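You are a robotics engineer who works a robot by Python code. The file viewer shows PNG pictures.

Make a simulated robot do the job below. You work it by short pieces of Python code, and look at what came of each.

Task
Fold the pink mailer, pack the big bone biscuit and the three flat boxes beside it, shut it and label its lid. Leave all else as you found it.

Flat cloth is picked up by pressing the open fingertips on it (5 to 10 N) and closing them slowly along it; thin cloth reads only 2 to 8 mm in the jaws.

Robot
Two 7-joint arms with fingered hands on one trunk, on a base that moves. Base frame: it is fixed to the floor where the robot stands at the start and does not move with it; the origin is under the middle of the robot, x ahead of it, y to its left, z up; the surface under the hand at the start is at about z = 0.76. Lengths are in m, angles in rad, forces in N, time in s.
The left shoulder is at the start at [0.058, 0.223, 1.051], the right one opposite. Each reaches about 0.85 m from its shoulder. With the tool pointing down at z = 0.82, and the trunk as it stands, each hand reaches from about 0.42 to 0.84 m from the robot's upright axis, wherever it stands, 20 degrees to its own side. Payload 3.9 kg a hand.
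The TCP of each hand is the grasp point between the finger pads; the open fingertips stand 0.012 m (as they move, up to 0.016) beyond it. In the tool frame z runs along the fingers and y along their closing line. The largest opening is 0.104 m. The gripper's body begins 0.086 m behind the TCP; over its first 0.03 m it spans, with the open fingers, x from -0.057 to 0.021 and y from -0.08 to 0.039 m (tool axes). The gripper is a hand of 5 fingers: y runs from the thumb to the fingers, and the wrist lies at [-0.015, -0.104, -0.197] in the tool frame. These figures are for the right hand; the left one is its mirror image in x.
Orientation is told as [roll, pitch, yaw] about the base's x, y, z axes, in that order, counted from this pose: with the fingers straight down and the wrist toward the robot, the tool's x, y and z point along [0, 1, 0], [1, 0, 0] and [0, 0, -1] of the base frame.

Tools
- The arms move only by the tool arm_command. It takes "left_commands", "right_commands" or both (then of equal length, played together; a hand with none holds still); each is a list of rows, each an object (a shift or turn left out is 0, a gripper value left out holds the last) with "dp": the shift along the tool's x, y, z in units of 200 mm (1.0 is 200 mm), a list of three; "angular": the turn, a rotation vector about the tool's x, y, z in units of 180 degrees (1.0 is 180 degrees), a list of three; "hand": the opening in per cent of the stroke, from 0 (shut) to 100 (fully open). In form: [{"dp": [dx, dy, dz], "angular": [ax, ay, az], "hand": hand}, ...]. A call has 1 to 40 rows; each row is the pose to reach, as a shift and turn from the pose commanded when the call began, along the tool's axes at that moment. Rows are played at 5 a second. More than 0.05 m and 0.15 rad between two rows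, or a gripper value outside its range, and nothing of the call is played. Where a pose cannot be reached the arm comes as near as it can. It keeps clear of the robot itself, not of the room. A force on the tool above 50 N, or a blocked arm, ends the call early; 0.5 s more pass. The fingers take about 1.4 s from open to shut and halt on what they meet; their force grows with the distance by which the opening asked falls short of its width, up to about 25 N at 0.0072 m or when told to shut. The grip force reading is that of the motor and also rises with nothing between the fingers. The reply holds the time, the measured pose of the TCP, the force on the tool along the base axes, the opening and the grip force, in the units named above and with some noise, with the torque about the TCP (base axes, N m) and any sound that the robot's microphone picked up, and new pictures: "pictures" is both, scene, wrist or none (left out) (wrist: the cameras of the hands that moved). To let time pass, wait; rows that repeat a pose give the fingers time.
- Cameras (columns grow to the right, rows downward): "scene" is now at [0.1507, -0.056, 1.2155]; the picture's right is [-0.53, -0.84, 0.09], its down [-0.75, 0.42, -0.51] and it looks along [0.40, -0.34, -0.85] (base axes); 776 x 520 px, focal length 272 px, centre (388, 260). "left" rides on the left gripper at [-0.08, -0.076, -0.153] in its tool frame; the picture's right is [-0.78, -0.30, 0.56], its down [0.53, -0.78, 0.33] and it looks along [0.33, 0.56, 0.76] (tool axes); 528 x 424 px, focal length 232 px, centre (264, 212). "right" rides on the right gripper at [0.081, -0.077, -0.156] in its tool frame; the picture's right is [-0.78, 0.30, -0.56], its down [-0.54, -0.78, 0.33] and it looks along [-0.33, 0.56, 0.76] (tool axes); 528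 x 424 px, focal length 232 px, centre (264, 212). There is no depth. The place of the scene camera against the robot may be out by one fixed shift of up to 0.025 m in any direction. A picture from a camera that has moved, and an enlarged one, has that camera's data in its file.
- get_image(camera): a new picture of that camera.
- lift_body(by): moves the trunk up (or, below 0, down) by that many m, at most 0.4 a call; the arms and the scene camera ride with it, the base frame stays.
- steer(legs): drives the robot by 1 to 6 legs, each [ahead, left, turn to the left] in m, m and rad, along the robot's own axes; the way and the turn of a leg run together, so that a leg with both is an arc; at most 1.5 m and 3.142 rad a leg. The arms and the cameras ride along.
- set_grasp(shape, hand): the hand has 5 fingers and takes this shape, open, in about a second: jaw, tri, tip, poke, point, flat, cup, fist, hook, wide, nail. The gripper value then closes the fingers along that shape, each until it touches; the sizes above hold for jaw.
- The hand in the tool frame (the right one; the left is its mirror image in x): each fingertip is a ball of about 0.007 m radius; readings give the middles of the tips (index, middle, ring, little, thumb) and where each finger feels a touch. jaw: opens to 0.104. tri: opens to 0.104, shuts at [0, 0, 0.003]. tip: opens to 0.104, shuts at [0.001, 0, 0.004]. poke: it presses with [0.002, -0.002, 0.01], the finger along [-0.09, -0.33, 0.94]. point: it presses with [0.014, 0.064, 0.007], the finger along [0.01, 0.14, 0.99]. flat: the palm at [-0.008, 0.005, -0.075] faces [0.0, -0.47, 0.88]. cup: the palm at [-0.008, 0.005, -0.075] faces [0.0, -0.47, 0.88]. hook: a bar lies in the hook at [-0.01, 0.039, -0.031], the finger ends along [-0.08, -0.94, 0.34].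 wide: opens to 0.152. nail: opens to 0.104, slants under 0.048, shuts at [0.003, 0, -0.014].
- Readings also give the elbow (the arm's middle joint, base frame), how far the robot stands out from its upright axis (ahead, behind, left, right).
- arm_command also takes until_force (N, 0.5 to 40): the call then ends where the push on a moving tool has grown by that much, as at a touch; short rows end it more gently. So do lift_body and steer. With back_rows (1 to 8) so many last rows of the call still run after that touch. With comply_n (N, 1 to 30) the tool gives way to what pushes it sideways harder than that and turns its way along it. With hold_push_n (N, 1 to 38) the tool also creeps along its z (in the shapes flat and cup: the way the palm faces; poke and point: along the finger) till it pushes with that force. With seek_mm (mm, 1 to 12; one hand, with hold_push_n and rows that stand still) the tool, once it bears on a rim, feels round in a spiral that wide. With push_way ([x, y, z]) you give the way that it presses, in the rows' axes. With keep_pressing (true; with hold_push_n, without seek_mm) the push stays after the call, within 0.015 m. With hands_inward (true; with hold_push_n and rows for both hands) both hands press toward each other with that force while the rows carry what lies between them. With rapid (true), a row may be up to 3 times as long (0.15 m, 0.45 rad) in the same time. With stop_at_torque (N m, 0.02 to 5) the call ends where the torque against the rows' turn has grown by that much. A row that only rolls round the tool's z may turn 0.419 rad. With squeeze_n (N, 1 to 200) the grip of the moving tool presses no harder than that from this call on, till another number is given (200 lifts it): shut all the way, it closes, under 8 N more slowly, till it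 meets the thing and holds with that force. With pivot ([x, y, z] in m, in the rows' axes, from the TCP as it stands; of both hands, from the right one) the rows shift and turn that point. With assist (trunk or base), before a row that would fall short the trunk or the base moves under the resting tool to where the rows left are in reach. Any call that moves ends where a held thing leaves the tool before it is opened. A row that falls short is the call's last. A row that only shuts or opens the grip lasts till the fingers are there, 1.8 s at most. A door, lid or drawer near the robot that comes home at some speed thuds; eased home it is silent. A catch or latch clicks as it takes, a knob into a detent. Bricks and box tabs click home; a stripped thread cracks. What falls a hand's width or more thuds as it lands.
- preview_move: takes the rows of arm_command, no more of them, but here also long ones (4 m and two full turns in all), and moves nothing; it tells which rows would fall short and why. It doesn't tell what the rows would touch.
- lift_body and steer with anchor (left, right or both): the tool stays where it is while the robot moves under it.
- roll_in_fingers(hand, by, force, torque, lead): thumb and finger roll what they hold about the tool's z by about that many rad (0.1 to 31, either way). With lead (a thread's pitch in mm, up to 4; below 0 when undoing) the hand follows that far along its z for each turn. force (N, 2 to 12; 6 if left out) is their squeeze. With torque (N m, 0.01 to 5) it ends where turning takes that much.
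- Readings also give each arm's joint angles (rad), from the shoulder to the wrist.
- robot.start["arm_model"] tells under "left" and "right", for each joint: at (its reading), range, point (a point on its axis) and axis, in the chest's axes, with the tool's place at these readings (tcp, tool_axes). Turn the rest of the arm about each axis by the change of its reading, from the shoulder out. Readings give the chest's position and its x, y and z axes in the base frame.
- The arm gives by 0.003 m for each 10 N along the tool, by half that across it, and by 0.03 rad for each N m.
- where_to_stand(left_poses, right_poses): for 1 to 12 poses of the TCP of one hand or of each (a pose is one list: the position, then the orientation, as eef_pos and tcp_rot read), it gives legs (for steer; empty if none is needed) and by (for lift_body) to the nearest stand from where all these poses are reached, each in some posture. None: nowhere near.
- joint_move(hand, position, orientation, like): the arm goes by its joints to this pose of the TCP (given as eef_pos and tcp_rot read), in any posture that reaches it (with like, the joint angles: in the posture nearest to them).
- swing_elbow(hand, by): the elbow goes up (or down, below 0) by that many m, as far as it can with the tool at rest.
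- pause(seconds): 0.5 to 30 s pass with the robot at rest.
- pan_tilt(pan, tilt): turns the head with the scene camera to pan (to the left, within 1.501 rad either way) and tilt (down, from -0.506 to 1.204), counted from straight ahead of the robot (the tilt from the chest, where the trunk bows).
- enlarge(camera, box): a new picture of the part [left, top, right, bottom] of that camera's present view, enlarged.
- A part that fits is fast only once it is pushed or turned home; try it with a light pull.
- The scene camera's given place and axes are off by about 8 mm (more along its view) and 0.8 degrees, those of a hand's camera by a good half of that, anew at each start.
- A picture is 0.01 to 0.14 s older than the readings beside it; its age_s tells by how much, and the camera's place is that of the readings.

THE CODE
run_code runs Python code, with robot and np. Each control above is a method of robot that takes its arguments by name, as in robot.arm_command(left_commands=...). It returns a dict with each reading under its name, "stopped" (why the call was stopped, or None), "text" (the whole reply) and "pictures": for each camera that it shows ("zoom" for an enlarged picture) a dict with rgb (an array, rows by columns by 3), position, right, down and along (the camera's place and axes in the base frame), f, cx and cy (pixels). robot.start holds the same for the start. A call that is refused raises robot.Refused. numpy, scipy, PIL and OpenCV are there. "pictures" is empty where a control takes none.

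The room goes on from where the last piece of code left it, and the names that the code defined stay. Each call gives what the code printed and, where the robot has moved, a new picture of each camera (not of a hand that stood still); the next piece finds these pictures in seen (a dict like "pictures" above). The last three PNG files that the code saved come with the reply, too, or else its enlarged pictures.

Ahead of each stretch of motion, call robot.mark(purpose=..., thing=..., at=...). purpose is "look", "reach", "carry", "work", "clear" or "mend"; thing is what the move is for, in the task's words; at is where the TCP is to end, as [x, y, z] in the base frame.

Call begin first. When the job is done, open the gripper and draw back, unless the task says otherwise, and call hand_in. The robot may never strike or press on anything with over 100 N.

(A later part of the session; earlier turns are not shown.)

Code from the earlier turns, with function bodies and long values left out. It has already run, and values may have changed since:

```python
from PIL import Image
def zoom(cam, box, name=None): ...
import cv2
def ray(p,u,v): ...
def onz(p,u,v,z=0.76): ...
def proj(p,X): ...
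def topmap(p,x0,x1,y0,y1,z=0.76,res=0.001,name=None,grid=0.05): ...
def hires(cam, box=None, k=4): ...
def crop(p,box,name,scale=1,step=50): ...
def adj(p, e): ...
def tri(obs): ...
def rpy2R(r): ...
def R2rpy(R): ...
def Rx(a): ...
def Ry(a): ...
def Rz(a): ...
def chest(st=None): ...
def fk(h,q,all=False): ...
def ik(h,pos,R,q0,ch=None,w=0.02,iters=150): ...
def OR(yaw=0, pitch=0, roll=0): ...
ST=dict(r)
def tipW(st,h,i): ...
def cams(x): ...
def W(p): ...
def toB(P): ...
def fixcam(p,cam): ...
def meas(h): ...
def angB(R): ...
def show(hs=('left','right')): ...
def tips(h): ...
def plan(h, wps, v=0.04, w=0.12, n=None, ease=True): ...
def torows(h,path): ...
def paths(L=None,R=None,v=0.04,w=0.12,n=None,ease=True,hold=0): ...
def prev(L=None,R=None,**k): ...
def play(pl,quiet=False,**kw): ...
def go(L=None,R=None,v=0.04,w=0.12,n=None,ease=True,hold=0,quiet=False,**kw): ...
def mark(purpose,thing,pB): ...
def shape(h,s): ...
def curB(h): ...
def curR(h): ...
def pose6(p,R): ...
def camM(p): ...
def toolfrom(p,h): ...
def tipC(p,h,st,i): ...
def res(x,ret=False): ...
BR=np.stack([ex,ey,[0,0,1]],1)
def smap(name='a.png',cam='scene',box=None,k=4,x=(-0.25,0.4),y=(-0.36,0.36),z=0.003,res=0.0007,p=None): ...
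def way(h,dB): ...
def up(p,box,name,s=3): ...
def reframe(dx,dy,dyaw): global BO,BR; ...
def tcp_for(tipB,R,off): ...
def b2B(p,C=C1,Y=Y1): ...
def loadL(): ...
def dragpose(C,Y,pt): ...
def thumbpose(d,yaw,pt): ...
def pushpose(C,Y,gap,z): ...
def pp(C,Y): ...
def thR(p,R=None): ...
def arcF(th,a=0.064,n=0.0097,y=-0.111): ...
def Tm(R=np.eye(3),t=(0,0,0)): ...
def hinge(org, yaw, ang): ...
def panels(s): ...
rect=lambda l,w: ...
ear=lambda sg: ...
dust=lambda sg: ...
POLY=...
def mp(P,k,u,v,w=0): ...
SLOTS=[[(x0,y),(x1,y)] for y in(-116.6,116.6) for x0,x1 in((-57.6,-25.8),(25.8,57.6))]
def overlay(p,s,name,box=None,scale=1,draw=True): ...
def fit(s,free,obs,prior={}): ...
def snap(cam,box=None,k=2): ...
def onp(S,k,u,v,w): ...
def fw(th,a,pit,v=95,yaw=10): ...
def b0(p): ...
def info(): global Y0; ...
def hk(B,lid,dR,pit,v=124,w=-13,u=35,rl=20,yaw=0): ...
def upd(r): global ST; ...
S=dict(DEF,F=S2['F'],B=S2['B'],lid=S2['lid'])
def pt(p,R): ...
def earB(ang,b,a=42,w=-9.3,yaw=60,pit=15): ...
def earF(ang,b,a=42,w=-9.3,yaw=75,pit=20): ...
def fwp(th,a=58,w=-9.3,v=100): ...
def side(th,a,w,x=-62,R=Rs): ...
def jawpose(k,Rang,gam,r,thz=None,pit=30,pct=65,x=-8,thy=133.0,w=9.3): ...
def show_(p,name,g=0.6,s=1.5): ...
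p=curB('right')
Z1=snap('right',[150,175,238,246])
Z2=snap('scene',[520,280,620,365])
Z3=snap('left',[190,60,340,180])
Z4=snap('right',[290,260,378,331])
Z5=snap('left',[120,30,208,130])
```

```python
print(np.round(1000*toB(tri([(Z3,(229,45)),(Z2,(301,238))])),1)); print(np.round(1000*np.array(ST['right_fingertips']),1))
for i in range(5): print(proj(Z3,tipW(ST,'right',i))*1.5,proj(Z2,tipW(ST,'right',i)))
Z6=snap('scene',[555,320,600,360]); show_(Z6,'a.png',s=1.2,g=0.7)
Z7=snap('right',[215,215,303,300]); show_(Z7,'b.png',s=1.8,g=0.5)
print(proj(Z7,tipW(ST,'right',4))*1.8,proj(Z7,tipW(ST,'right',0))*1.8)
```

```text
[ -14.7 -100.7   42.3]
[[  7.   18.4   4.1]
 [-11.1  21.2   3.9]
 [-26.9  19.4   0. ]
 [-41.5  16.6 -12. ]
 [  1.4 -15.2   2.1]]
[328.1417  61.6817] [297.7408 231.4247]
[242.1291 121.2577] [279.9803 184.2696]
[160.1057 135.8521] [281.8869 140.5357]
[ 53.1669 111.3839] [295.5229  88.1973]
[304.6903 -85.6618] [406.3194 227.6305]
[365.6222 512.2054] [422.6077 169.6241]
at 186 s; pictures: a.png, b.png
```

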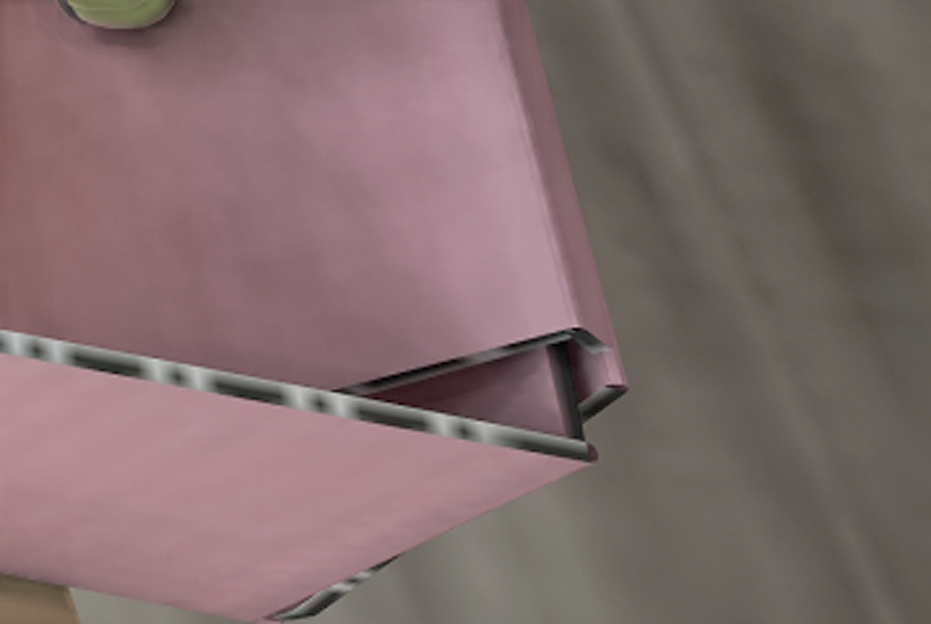

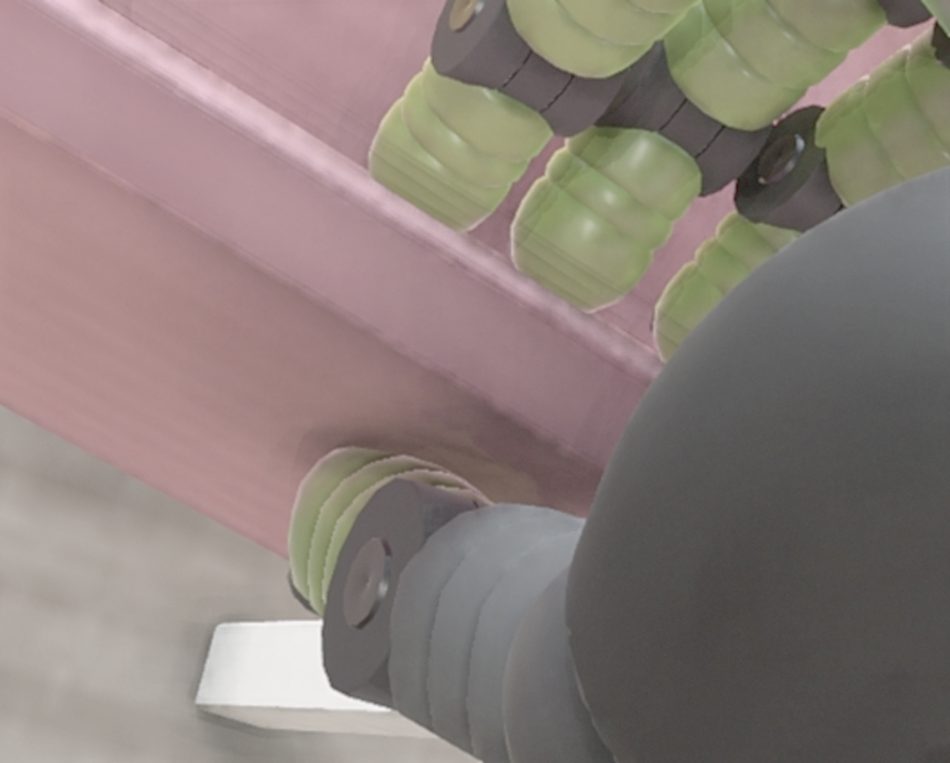

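```python
print(S)
show()
```

```text
{'x': 0, 'y': 0, 'z': 2.3, 'yaw': 0, 'pitch': 0, 'roll': 0, 'F': 83, 'B': 82, 'eFR': 82, 'eFL': 0, 'eBR': 84, 'eBL': 0, 'R': 0, 'L': 0, 'sR': 0, 'sL': 0, 'iR': 0, 'iL': 0, 'lid': -1, 'dR': 0, 'dL': 0, 'tuck': 0}
t 186.4 stopped: None
left B [ -0.2  53.1 -10.3] ypr [-62.4  -0.1  -0.4] err [-0.5 -3.3 -2.2] F [ 1.   0.3 17.3] gap 0.0961 ff 0.1 q [ 1.16 -0.1  -1.55  1.13  1.18 -0.79 -0.08] elb [-0.2   0.4   0.24]
right B [  -7.5 -116.    51.8] ypr [90.4 -5.3 -0.2] err [ 1.  -2.   1.3] F [-0.5 -2.7  2.9] gap 0.0236 ff 21.7 q [ 0.35  1.08 -0.26  1.68  1.61 -1.43 -1.14] elb [-0.27 -0.31  0.24]
  > left_mean force: [1.82, -0.71, 16.48]
  > left_still pressing with: 16
  > left_touch: [-, -, -, -, [-0.0142, 0.0154, -0.0124]]
  > right_mean force: [-1.66, -2.31, 2.6]
  > right_touch: [[0.0071, 0.0164, 0.0053], [-0.0132, 0.0185, 0.0093], [-0.0271, 0.014, 0.0035], -, [0.0006, -0.011, 0.0008]]
  > right joints allow a turn about the tool's z of: [2.443, -2.269]
at 186 s; pictures: none, as the robot has not moved
```

```python
ps=snap('scene'); Image.fromarray(ps['rgb']).save('a.png')
pl=snap('left'); Image.fromarray(pl['rgb']).save('b.png')
pr=snap('right'); Image.fromarray(pr['rgb']).save('c.png')
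print(ps['rgb'].shape, pl['rgb'].shape)
print(tips('right')); print(tips('left'))
print(POLY); print(SLOTS)
```

```text
(1040, 1552, 3) (848, 1056, 3)
[[ -14.6  -98.1   46. ]
 [   3.5  -95.2   46. ]
 [  19.3  -96.5   50.1]
 [  33.9  -98.1   62.3]
 [  -8.8 -131.3   51.1]]
[[-7.5 54.5 48. ]
 [ 5.3 64.  48. ]
 [17.7 73.1 52.5]
 [28.  79.2 56.7]
 [-8.5 27.9  9.7]]
{'base': [(-80.3, -120.5), (80.3, -120.5), (80.3, 120.5), (-80.3, 120.5)], 'F': [(0, -120.5), (76.2, -120.5), (76.2, -11), (68, -8), (65, 0), (68, 8), (76.2, 11), (76.2, 120.5), (0, 120.5)], 'B': [(0, -120.5), (78.2, -120.5), (78.2, 120.5), (0, 120.5)], 'eFR': [(0, -3), (69, -3), (74, -8), (74, -58.2), (49.5, -70.8), (0, -73.5)], 'eFL': [(0, 3), (69, 3), (74, 8), (74, 58.2), (49.5, 70.8), (0, 73.5)], 'eBR': [(0, 3), (69, 3), (74, 8), (74, 58.2), (49.5, 70.8), (0, 73.5)], 'eBL': [(0, -3), (69, -3), (74, -8), (74, -58.2), (49.5, -70.8), (0, -73.5)], 'R': [(0, -79.8), (78.8, -79.8), (78.8, 79.8), (0, 79.8)], 'L': [(0, -79.8), (78.8, -79.8), (78.8, 79.8), (0, 79.8)], 'sR': [(0, -75), (7, -75), (7, 75), (0, 75)], 'sL': [(0, -75), (7, -75), (7, 75), (0, 75)], 'iR': [(0, -73.2), (75.2, -73.2), (75.2, 73.2), (0, 73.2)], 'iL': [(0, -73.2), (75.2, -73.2), (75.2, 73.2), (0, 73.2)], 'lid': [(0, -111.8), (151, -111.8), (151, 111.8), (0, 111.8)], 'tuck': [(0, -107), (55, -107), (68, -101), (74, -88), (74, 88), (68, 101), (55, 107), (0, 107)], 'dR': [(0, 1), (15, 4), (31, 14), (50, 36), (69, 65.5), (69, 119), (0, 146)], 'dL': [(0, -1), (15, -4), (31, -14), (50, -36), (69, -65.5), (69, -119), (0, -146)]}
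[[(-57.6, -116.6), (-25.8, -116.6)], [(25.8, -116.6), (57.6, -116.6)], [(-57.6, 116.6), (-25.8, 116.6)], [(25.8, 116.6), (57.6, 116.6)]]
at 186 s; pictures: a.png, b.png, c.png
```

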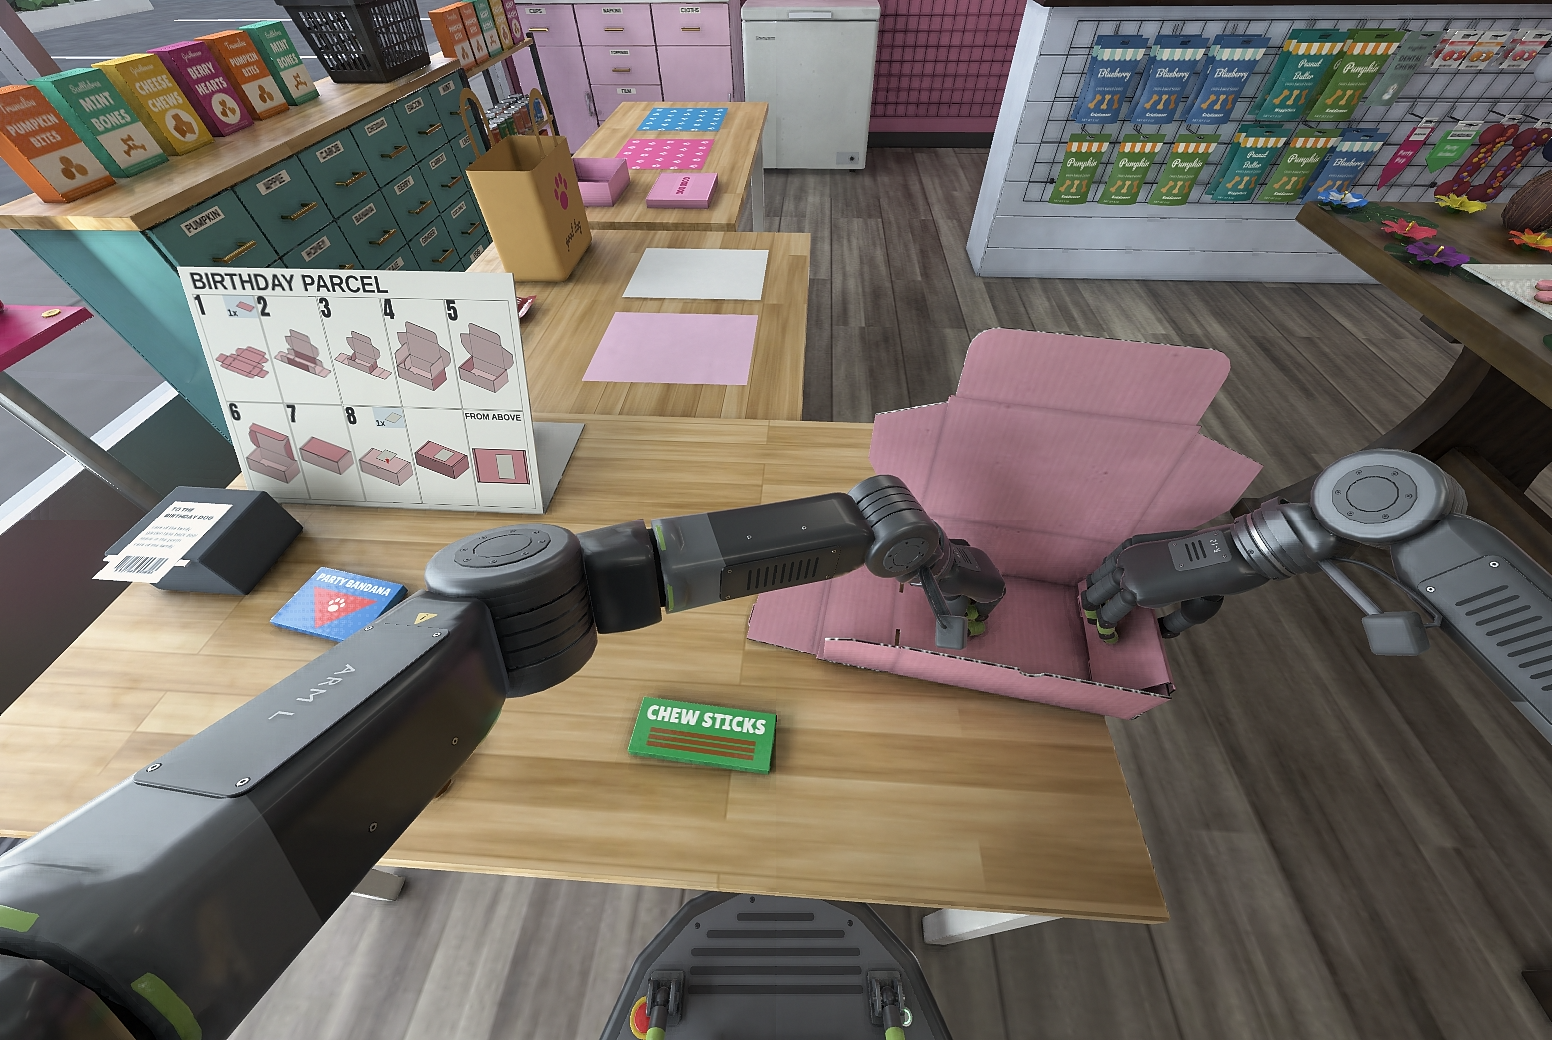

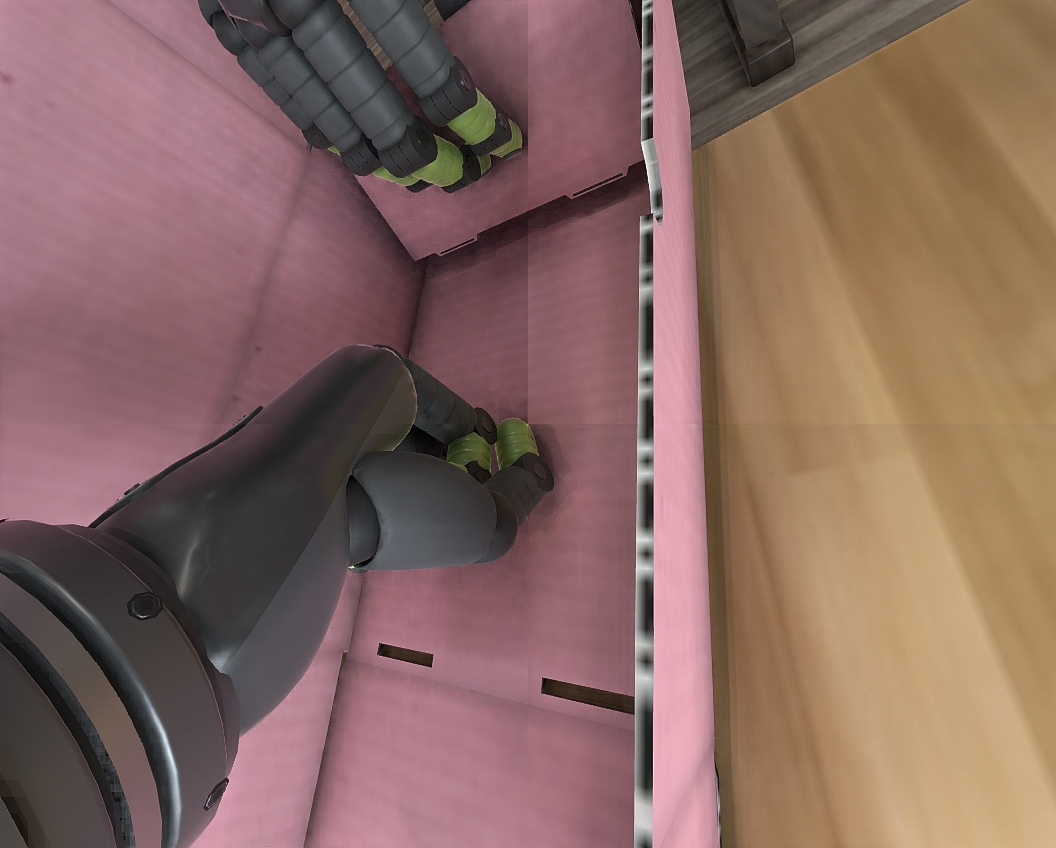

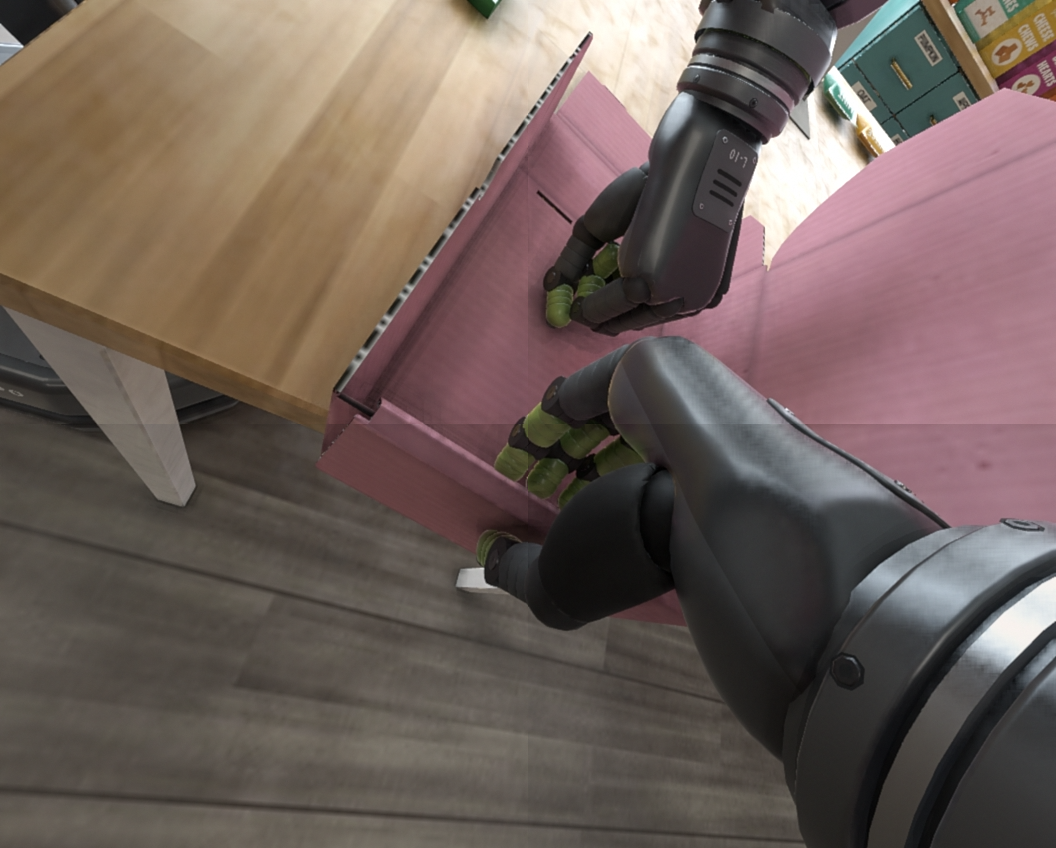

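```python
mark('work','pink mailer: right inner wall',(-0.0075,-0.116,0.024))
r=go(R=[((-0.0075,-0.115,0.046),OR(90,-6),25),((-0.0075,-0.115,0.024),OR(90,-9),24)],n=8,until_force=22,hold=1)
print(tips('right')); print(tips('left'))
pl=snap('left'); Image.fromarray(pl['rgb']).save('b.png')
pr=snap('right'); Image.fromarray(pr['rgb']).save('c.png')
```

```text
t 189.9 stopped: stopped in row 9 (right hand): the force on the tool changed by as much as was asked; the commanded pose now lies on the row's line, as far along as the tool got
right B [  -5.3 -114.    39.2] ypr [90.  -8.  -0.5] err [0. 0. 0.] F [-1.6  0.   4.1] gap 0.0274 ff 12.3 q [ 0.36  1.07 -0.3   1.68  1.54 -1.42 -1.12] elb [-0.27 -0.31  0.24]
  > left_still pressing with: 16
  > left_touch: [-, -, -, -, [-0.0156, 0.0161, -0.0125]]
  > right_touch: [[0.0056, 0.0155, 0.006], [-0.0121, 0.0172, 0.0087], [-0.0267, 0.0136, 0.003], -, [0.0007, -0.013, 0.0015]]
  > right joints allow a turn about the tool's z of: [3.491, -2.443]
  > stopped in row 9 (right hand): the force on the tool changed by as much as was asked; the commanded pose now lies on the row's line, as far along as the tool got
[[ -11.5  -95.5   32.5]
 [   5.5  -92.4   33. ]
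 [  21.6  -94.8   36.7]
 [  36.9  -93.2   49.4]
 [  -6.  -131.7   39.8]]
[[-7.5 54.3 48.1]
 [ 5.3 63.8 48.1]
 [17.7 72.9 52.6]
 [28.  79.  56.7]
 [-8.5 27.7  9.8]]
at 190 s; pictures: scene, right, b.png, c.png
```

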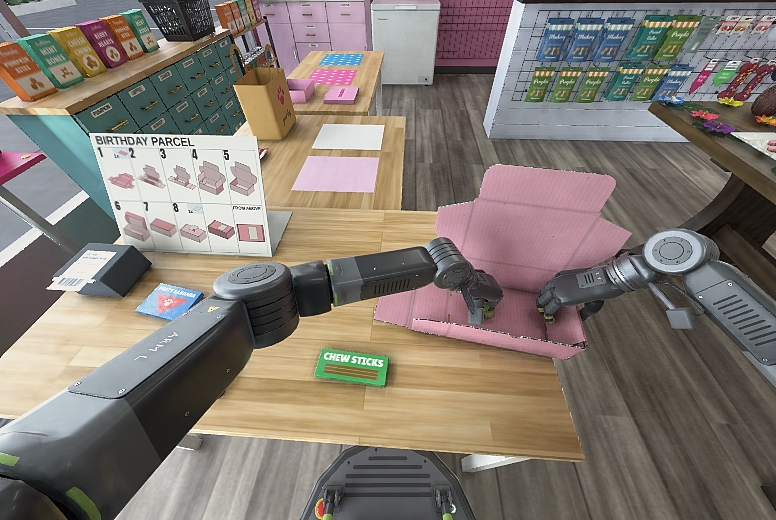

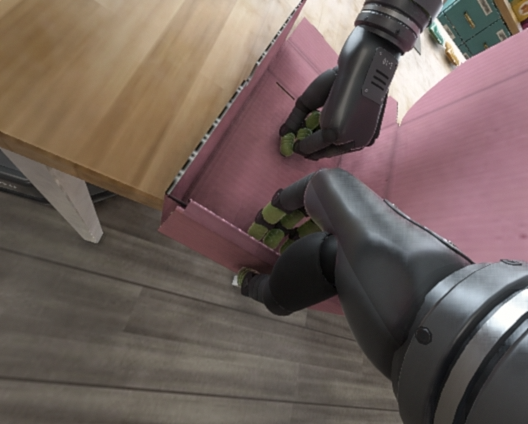

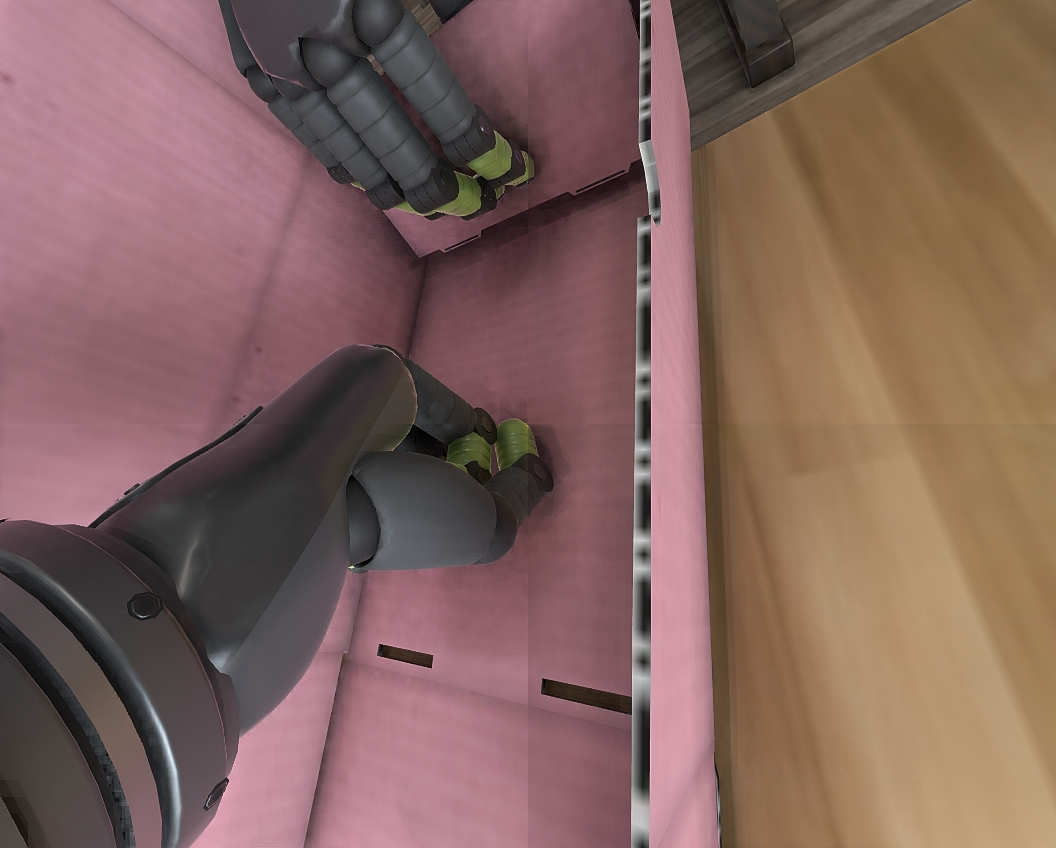

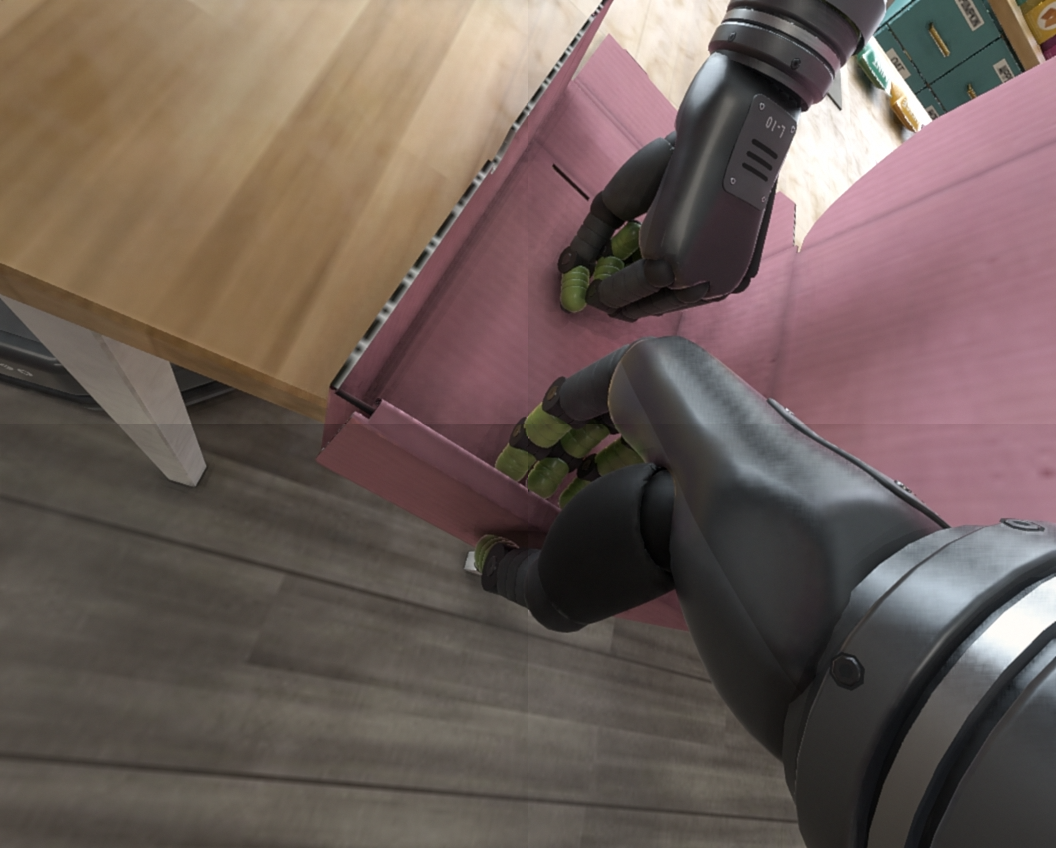

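```python
z1=snap('left',[140,0,340,160]); Image.fromarray(z1['rgb']).save('a.png')
z2=snap('right',[150,170,230,240]); Image.fromarray(z2['rgb']).save('b.png')
z3=snap('scene',[500,260,630,370]); Image.fromarray(z3['rgb']).save('c.png')
for z in (z1,z2,z3): print(z['rgb'].shape, np.round(toB(z['position'])*1000))
```

```text
(424, 528, 3) [-119.   85.  154.]
(424, 528, 3) [ -86. -168.  208.]
(520, 776, 3) [-358.  180.  563.]
at 190 s; pictures: a.png, b.png, c.png
```

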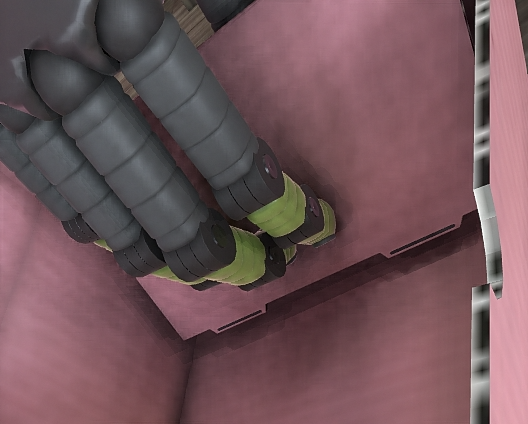

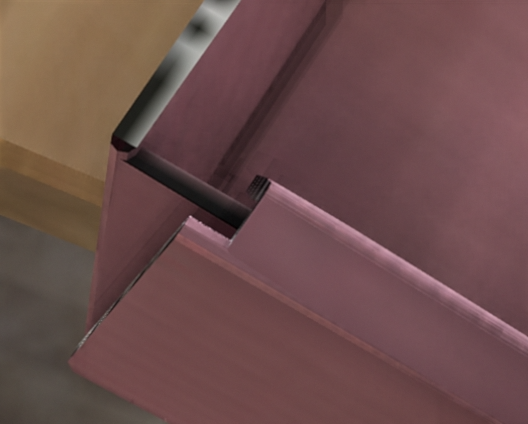

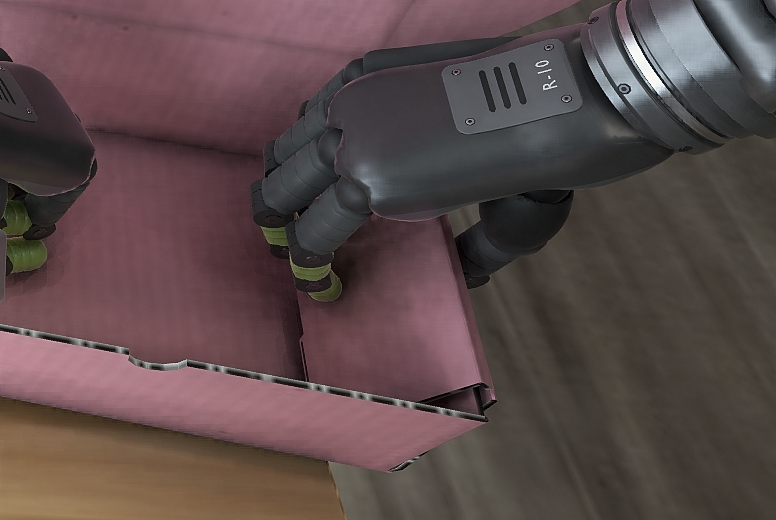

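```python
S2={**S,'x':-2,'y':-2,'R':88,'sR':77,'iR':77,'eFR':88,'eBR':88}
overlay(z1,S2,'a.png',scale=2); overlay(z2,S2,'b.png',scale=2); overlay(z3,S2,'c.png',scale=2)
```

```text
at 190 s; pictures: a.png, b.png, c.png
```

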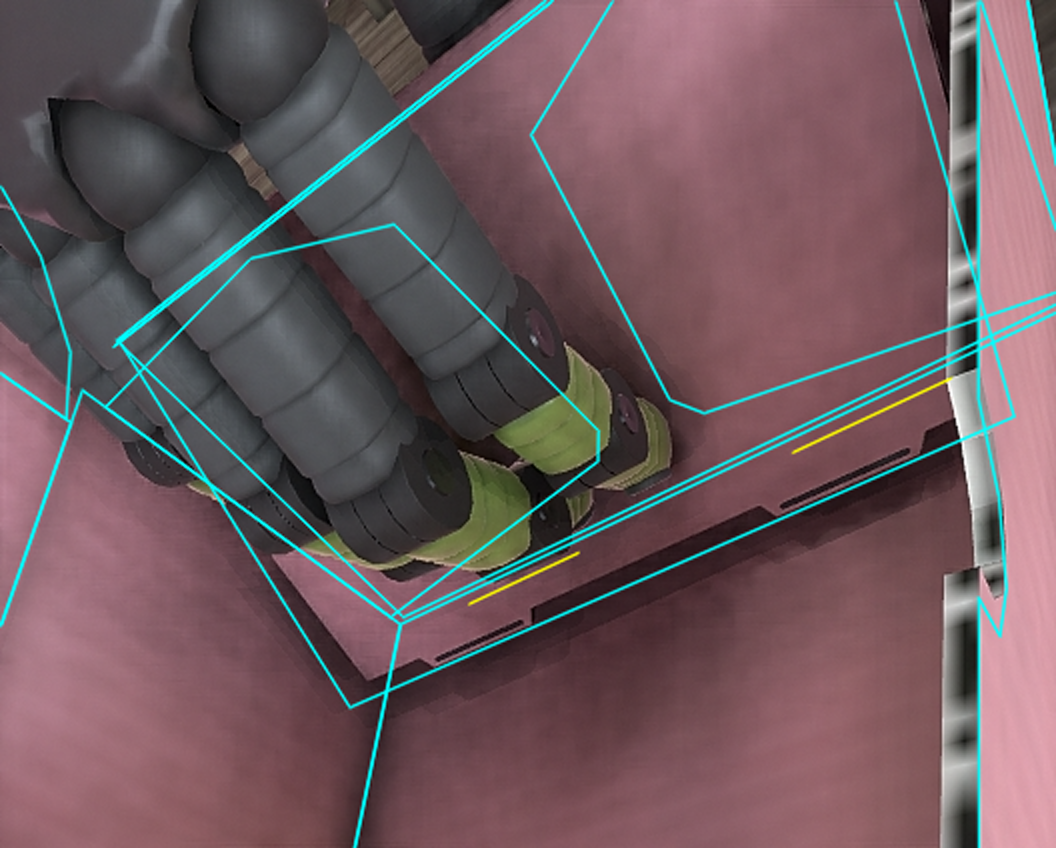

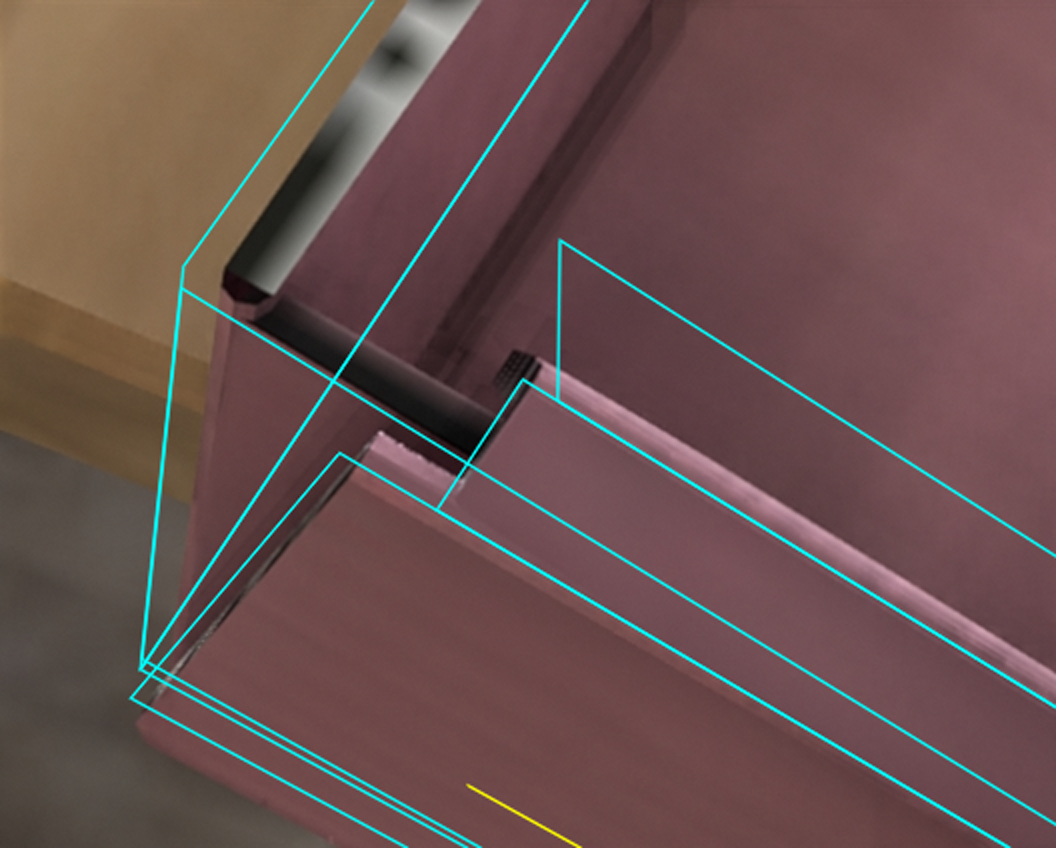

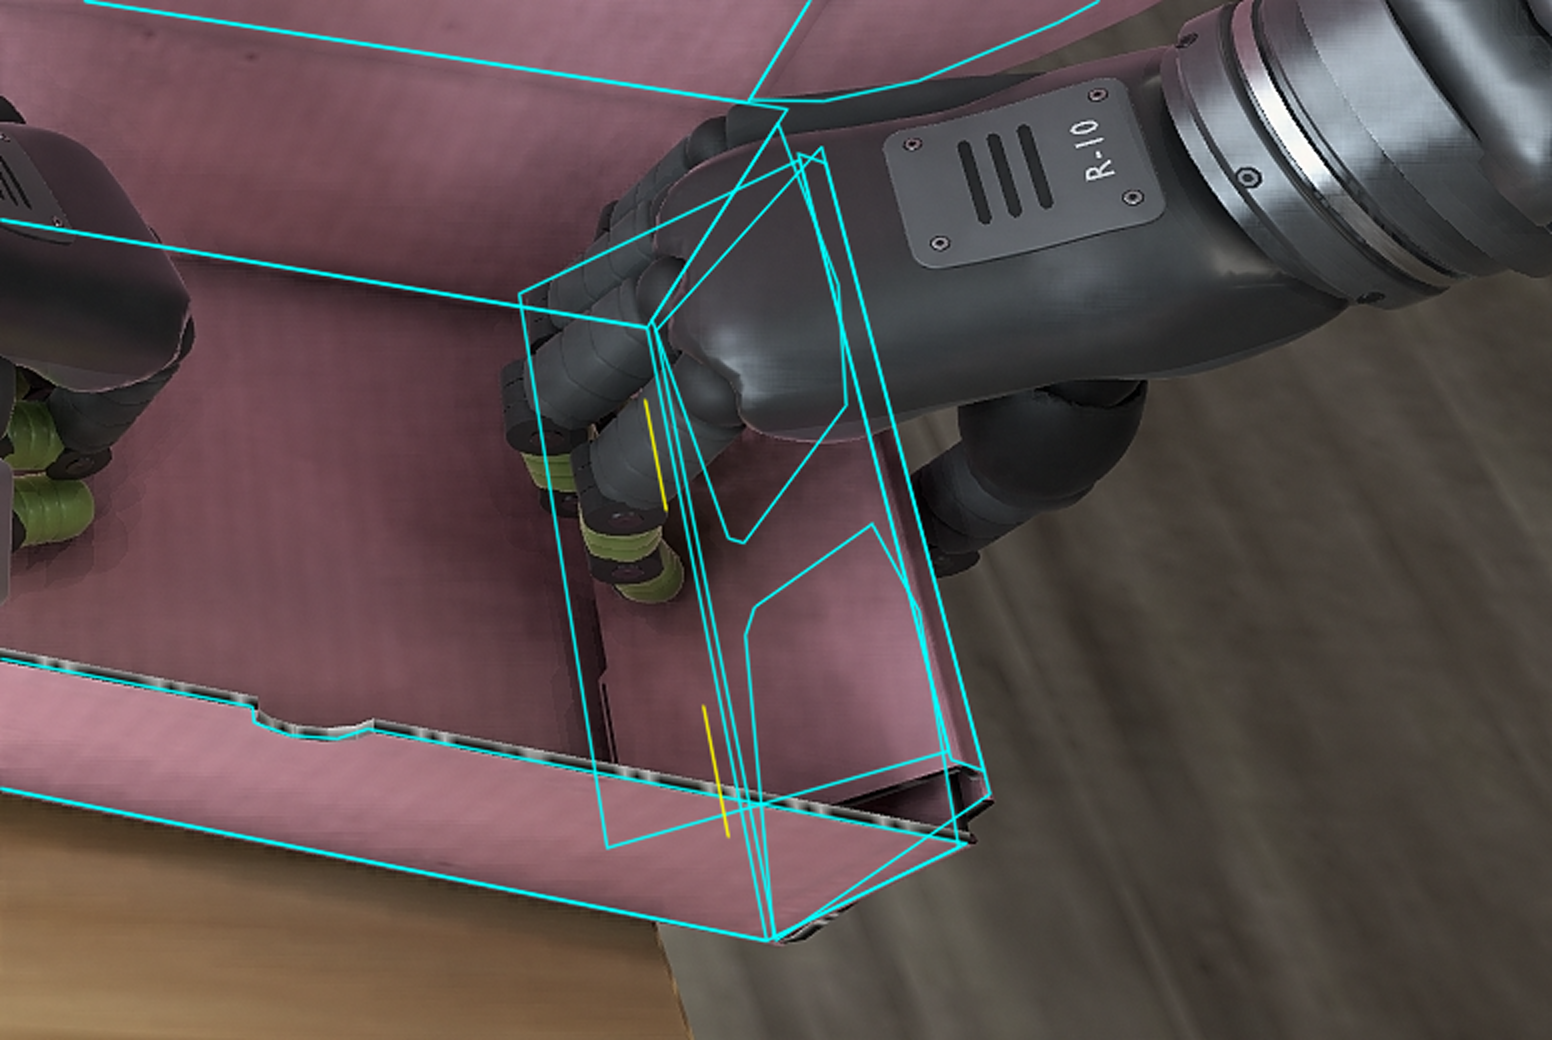

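```python
mark('work','pink mailer: right inner wall',(-0.0055,-0.103,0.022))
r=go(R=[((-0.0055,-0.110,0.039),OR(90,-7),38),((-0.0055,-0.103,0.022),OR(90,-4),52)],n=7,until_force=12,hold=1)
print(tips('right'))
z1=snap('left',[140,0,340,160]); Image.fromarray(z1['rgb']).save('a.png')
z3=snap('scene',[500,260,630,370]); Image.fromarray(z3['rgb']).save('c.png')
```

```text
t 193.1 stopped: None
right B [  -6.7 -104.2   19.3] ypr [90.  -4.4  0.3] err [-1.2 -1.2 -2.7] F [ 0.2 -0.3  0.9] gap 0.0536 ff 0.0 q [ 0.34  1.03 -0.29  1.64  1.57 -1.39 -1.17] elb [-0.27 -0.3   0.22]
  > left_still pressing with: 16
  > left_touch: [-, -, -, -, [-0.0154, 0.0156, -0.0117]]
  > right_touch: [-, -, -, [-0.0418, 0.0333, -0.0096], [0.0076, -0.0272, -0.0605]]
  > right joints allow a turn about the tool's z of: [3.491, -2.269]
[[ -12.5  -71.2   12.7]
 [   4.3  -70.5   12.4]
 [  21.3  -69.2   16.4]
 [  35.   -66.2   29.5]
 [  -7.  -138.7   18.7]]
at 193 s; pictures: scene, right, a.png, c.png
```

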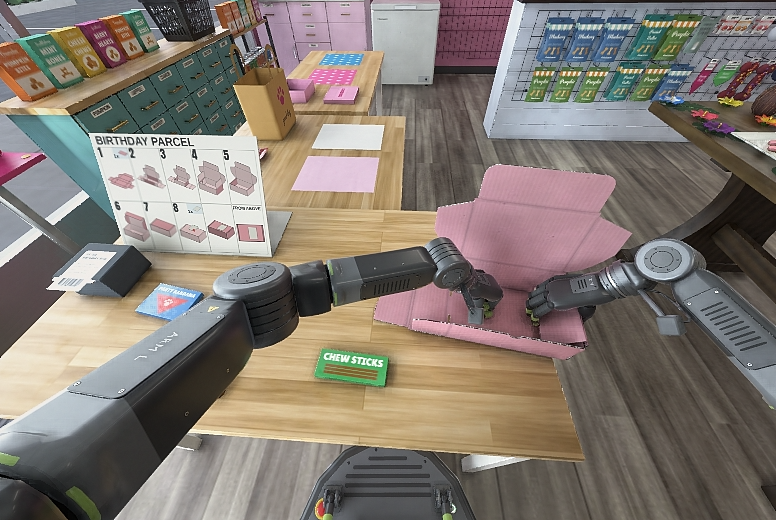

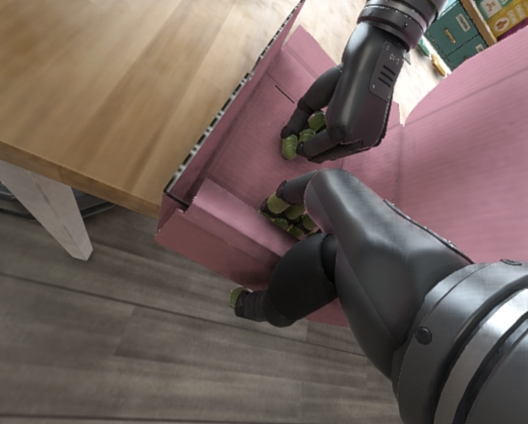

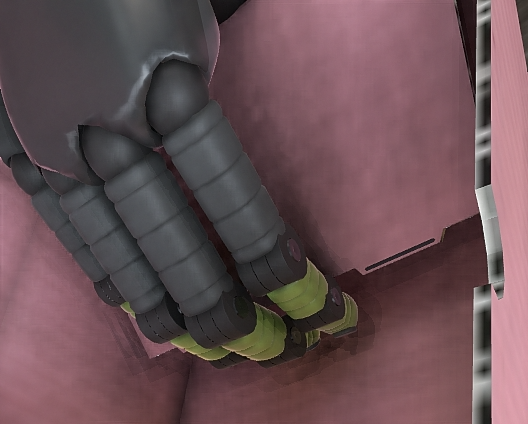

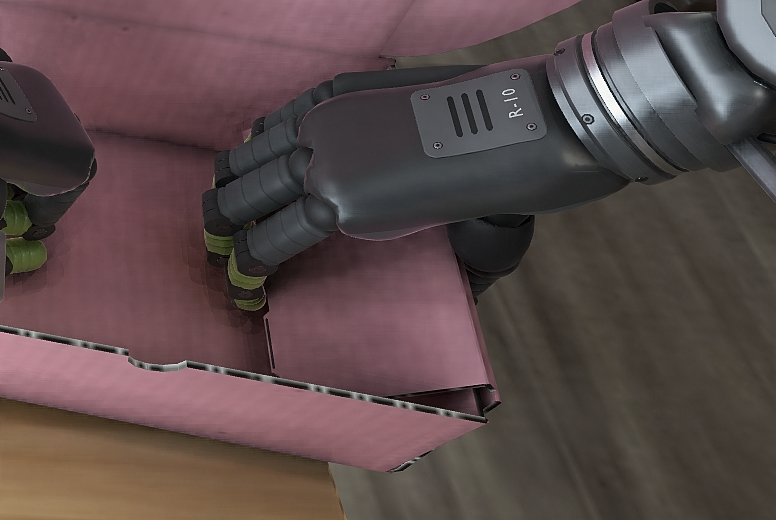

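```python
def pinch(k,f,t,x=-6,pct=None):
    # f,t: (|y|,z) of finger and thumb centres in mm
    sg=-1 if k=='R' else 1
    d=np.array([t[0]-f[0],f[1]-t[1]],float); L=np.linalg.norm(d); pit=np.degrees(np.arctan2(d[1],d[0])); pc=max((L-15)/1.04,0)
    R=OR(-sg*90,pit); tip=np.array([0,7+0.52*pc,3.5])
    p=np.array([x,sg*f[0],f[1]])-R@tip
    return (p/1000,R,float(pc if pct is None else pct))
wp=[pinch('R',f,t) for f,t in [((58,17),(138,21)),((43,33),(135,36)),((33,55),(134,48)),((37,71),(134,52))]]
for w_ in wp: print(np.round(w_[0]*1000),round(w_[2]))
mark('mend','pink mailer: right inner wall',wp[-1][0])
r=go(R=wp,n=10,hold=1)
print(tips('right'))
z1=snap('left',[120,0,360,192]); Image.fromarray(z1['rgb']).save('a.png')
z3=snap('scene',[490,250,630,370]); Image.fromarray(z3['rgb']).save('c.png')
pr=snap('right'); Image.fromarray(pr['rgb']).save('b.png')
```

```text
[ -6. -97.  22.] 63
[ -6. -88.  38.] 74
[ -6. -83.  55.] 83
[ -6. -86.  65.] 81
t 195.8 stopped: None
right B [ -5.3 -85.7  60.8] ypr [89.9 10.4  0.1] err [ 0.7  0.  -4.2] F [ 0.3 -1.2 -0.2] gap 0.0817 ff 0.0 q [ 0.27  1.02 -0.14  1.61  1.82 -1.4  -1.26] elb [-0.28 -0.3   0.22]
  > left_still pressing with: 16
  > left_touch: [-, -, -, -, [-0.0161, 0.0155, -0.0125]]
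  > right_touch: [-, -, -, -, [0.0009, -0.0461, 0.0029]]
  > right joints allow a turn about the tool's z of: [3.665, -2.094]
[[ -11.8  -36.7   65.5]
 [   6.7  -37.5   65.3]
 [  22.7  -36.9   69.5]
 [  37.5  -38.3   84.5]
 [  -6.  -137.3   49.6]]
at 196 s; pictures: scene, right, a.png, c.png, b.png
```

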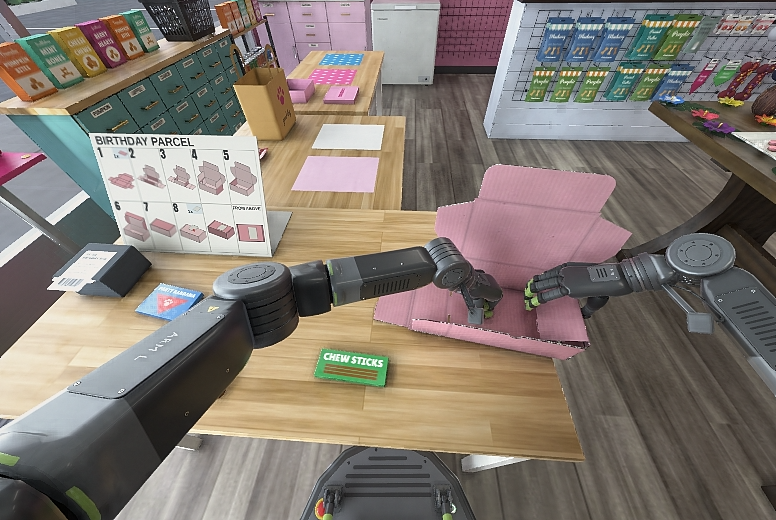

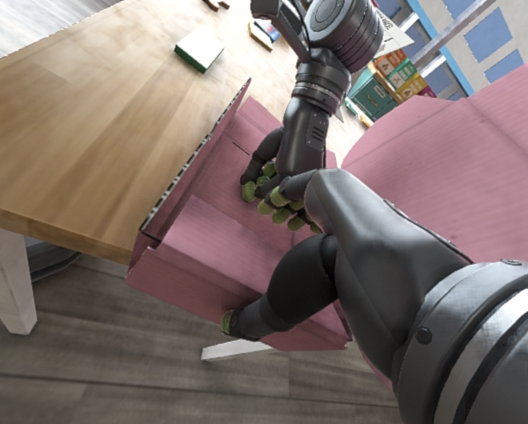

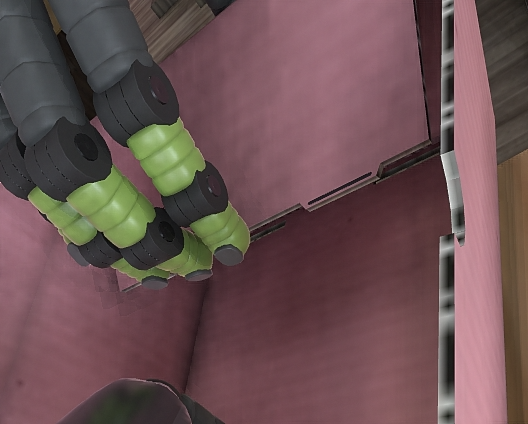

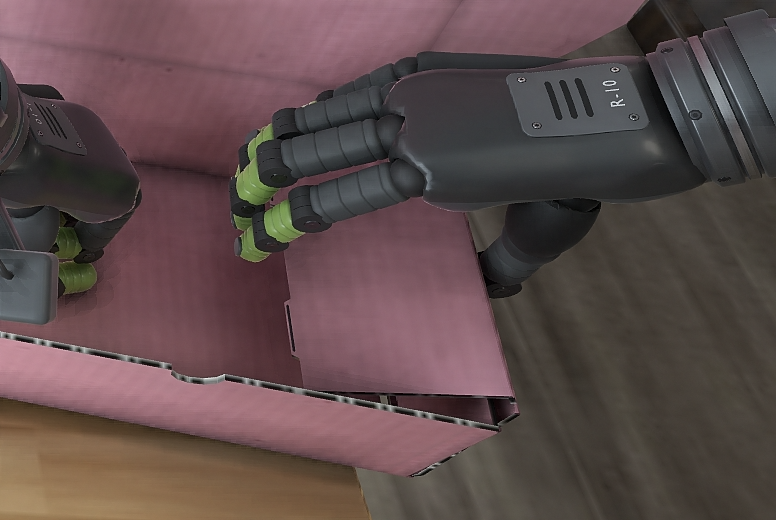

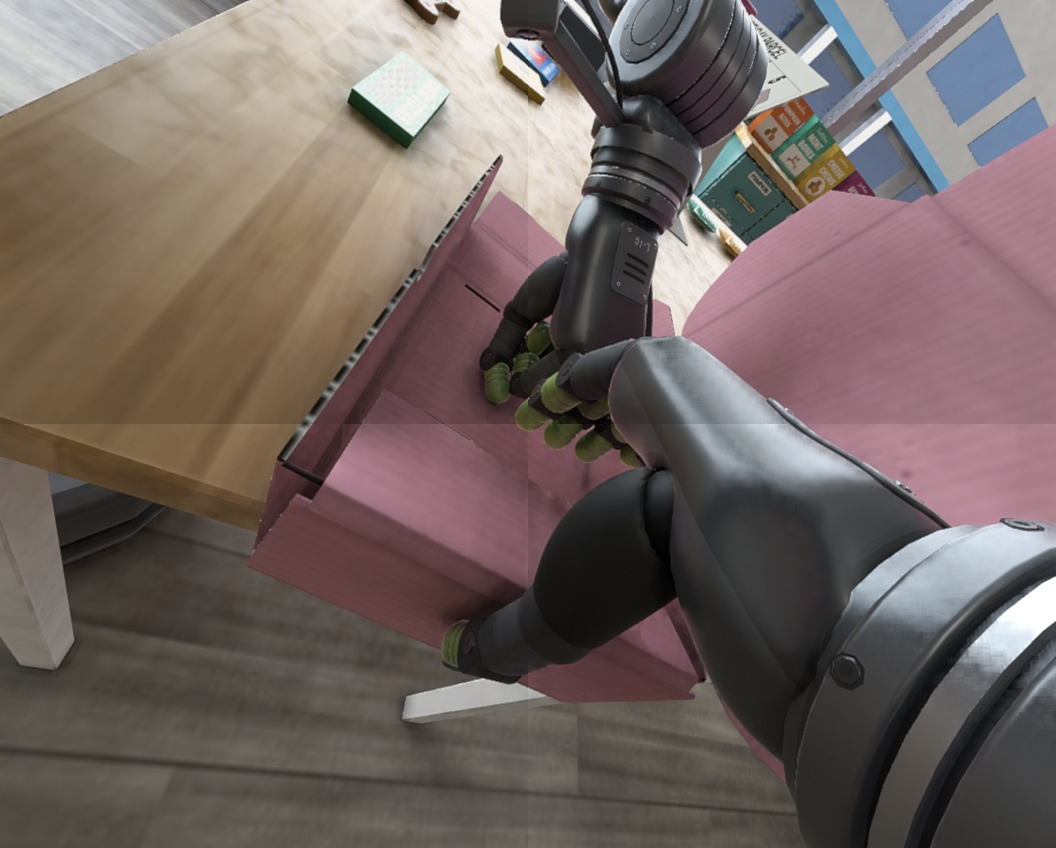

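```python
za=snap('right',[115,195,205,290]); Image.fromarray(za['rgb']).save('a.png')
zb=snap('right',[300,290,380,360]); Image.fromarray(zb['rgb']).save('b.png')
S3=fit({**S,'x':-2,'y':-2,'R':86,'sR':60,'iR':60,'eFR':88,'eBR':88,'F':85},['R','sR','iR'],
 [(z1,[(('iR',75.2,-73.2,-2.3),(427,139)),(('iR',75.2,73.2,-2.3),(120,292))]),
  (z3,[(('iR',0,-73.2,-2.3),(499,395)),(('R',78.8,-79.8,-1),(519,414))]),
  (pr,[(('iR',75.2,-73.2,-2.3),(384,391)),(('R',78.8,-79.8,-1),(297,494)),(('iR',0,-73.2,-2.3),(325,482))])])
overlay(z3,S3,'c.png',scale=2)
```

```text
{'R': np.float64(87.7), 'sR': np.float64(15.3), 'iR': np.float64(106.1)} res [1, 0, -2, -1, 9, -9, -6, -4, -11, -1, -11, 0, 16, 0]
at 196 s; pictures: a.png, b.png, c.png
```

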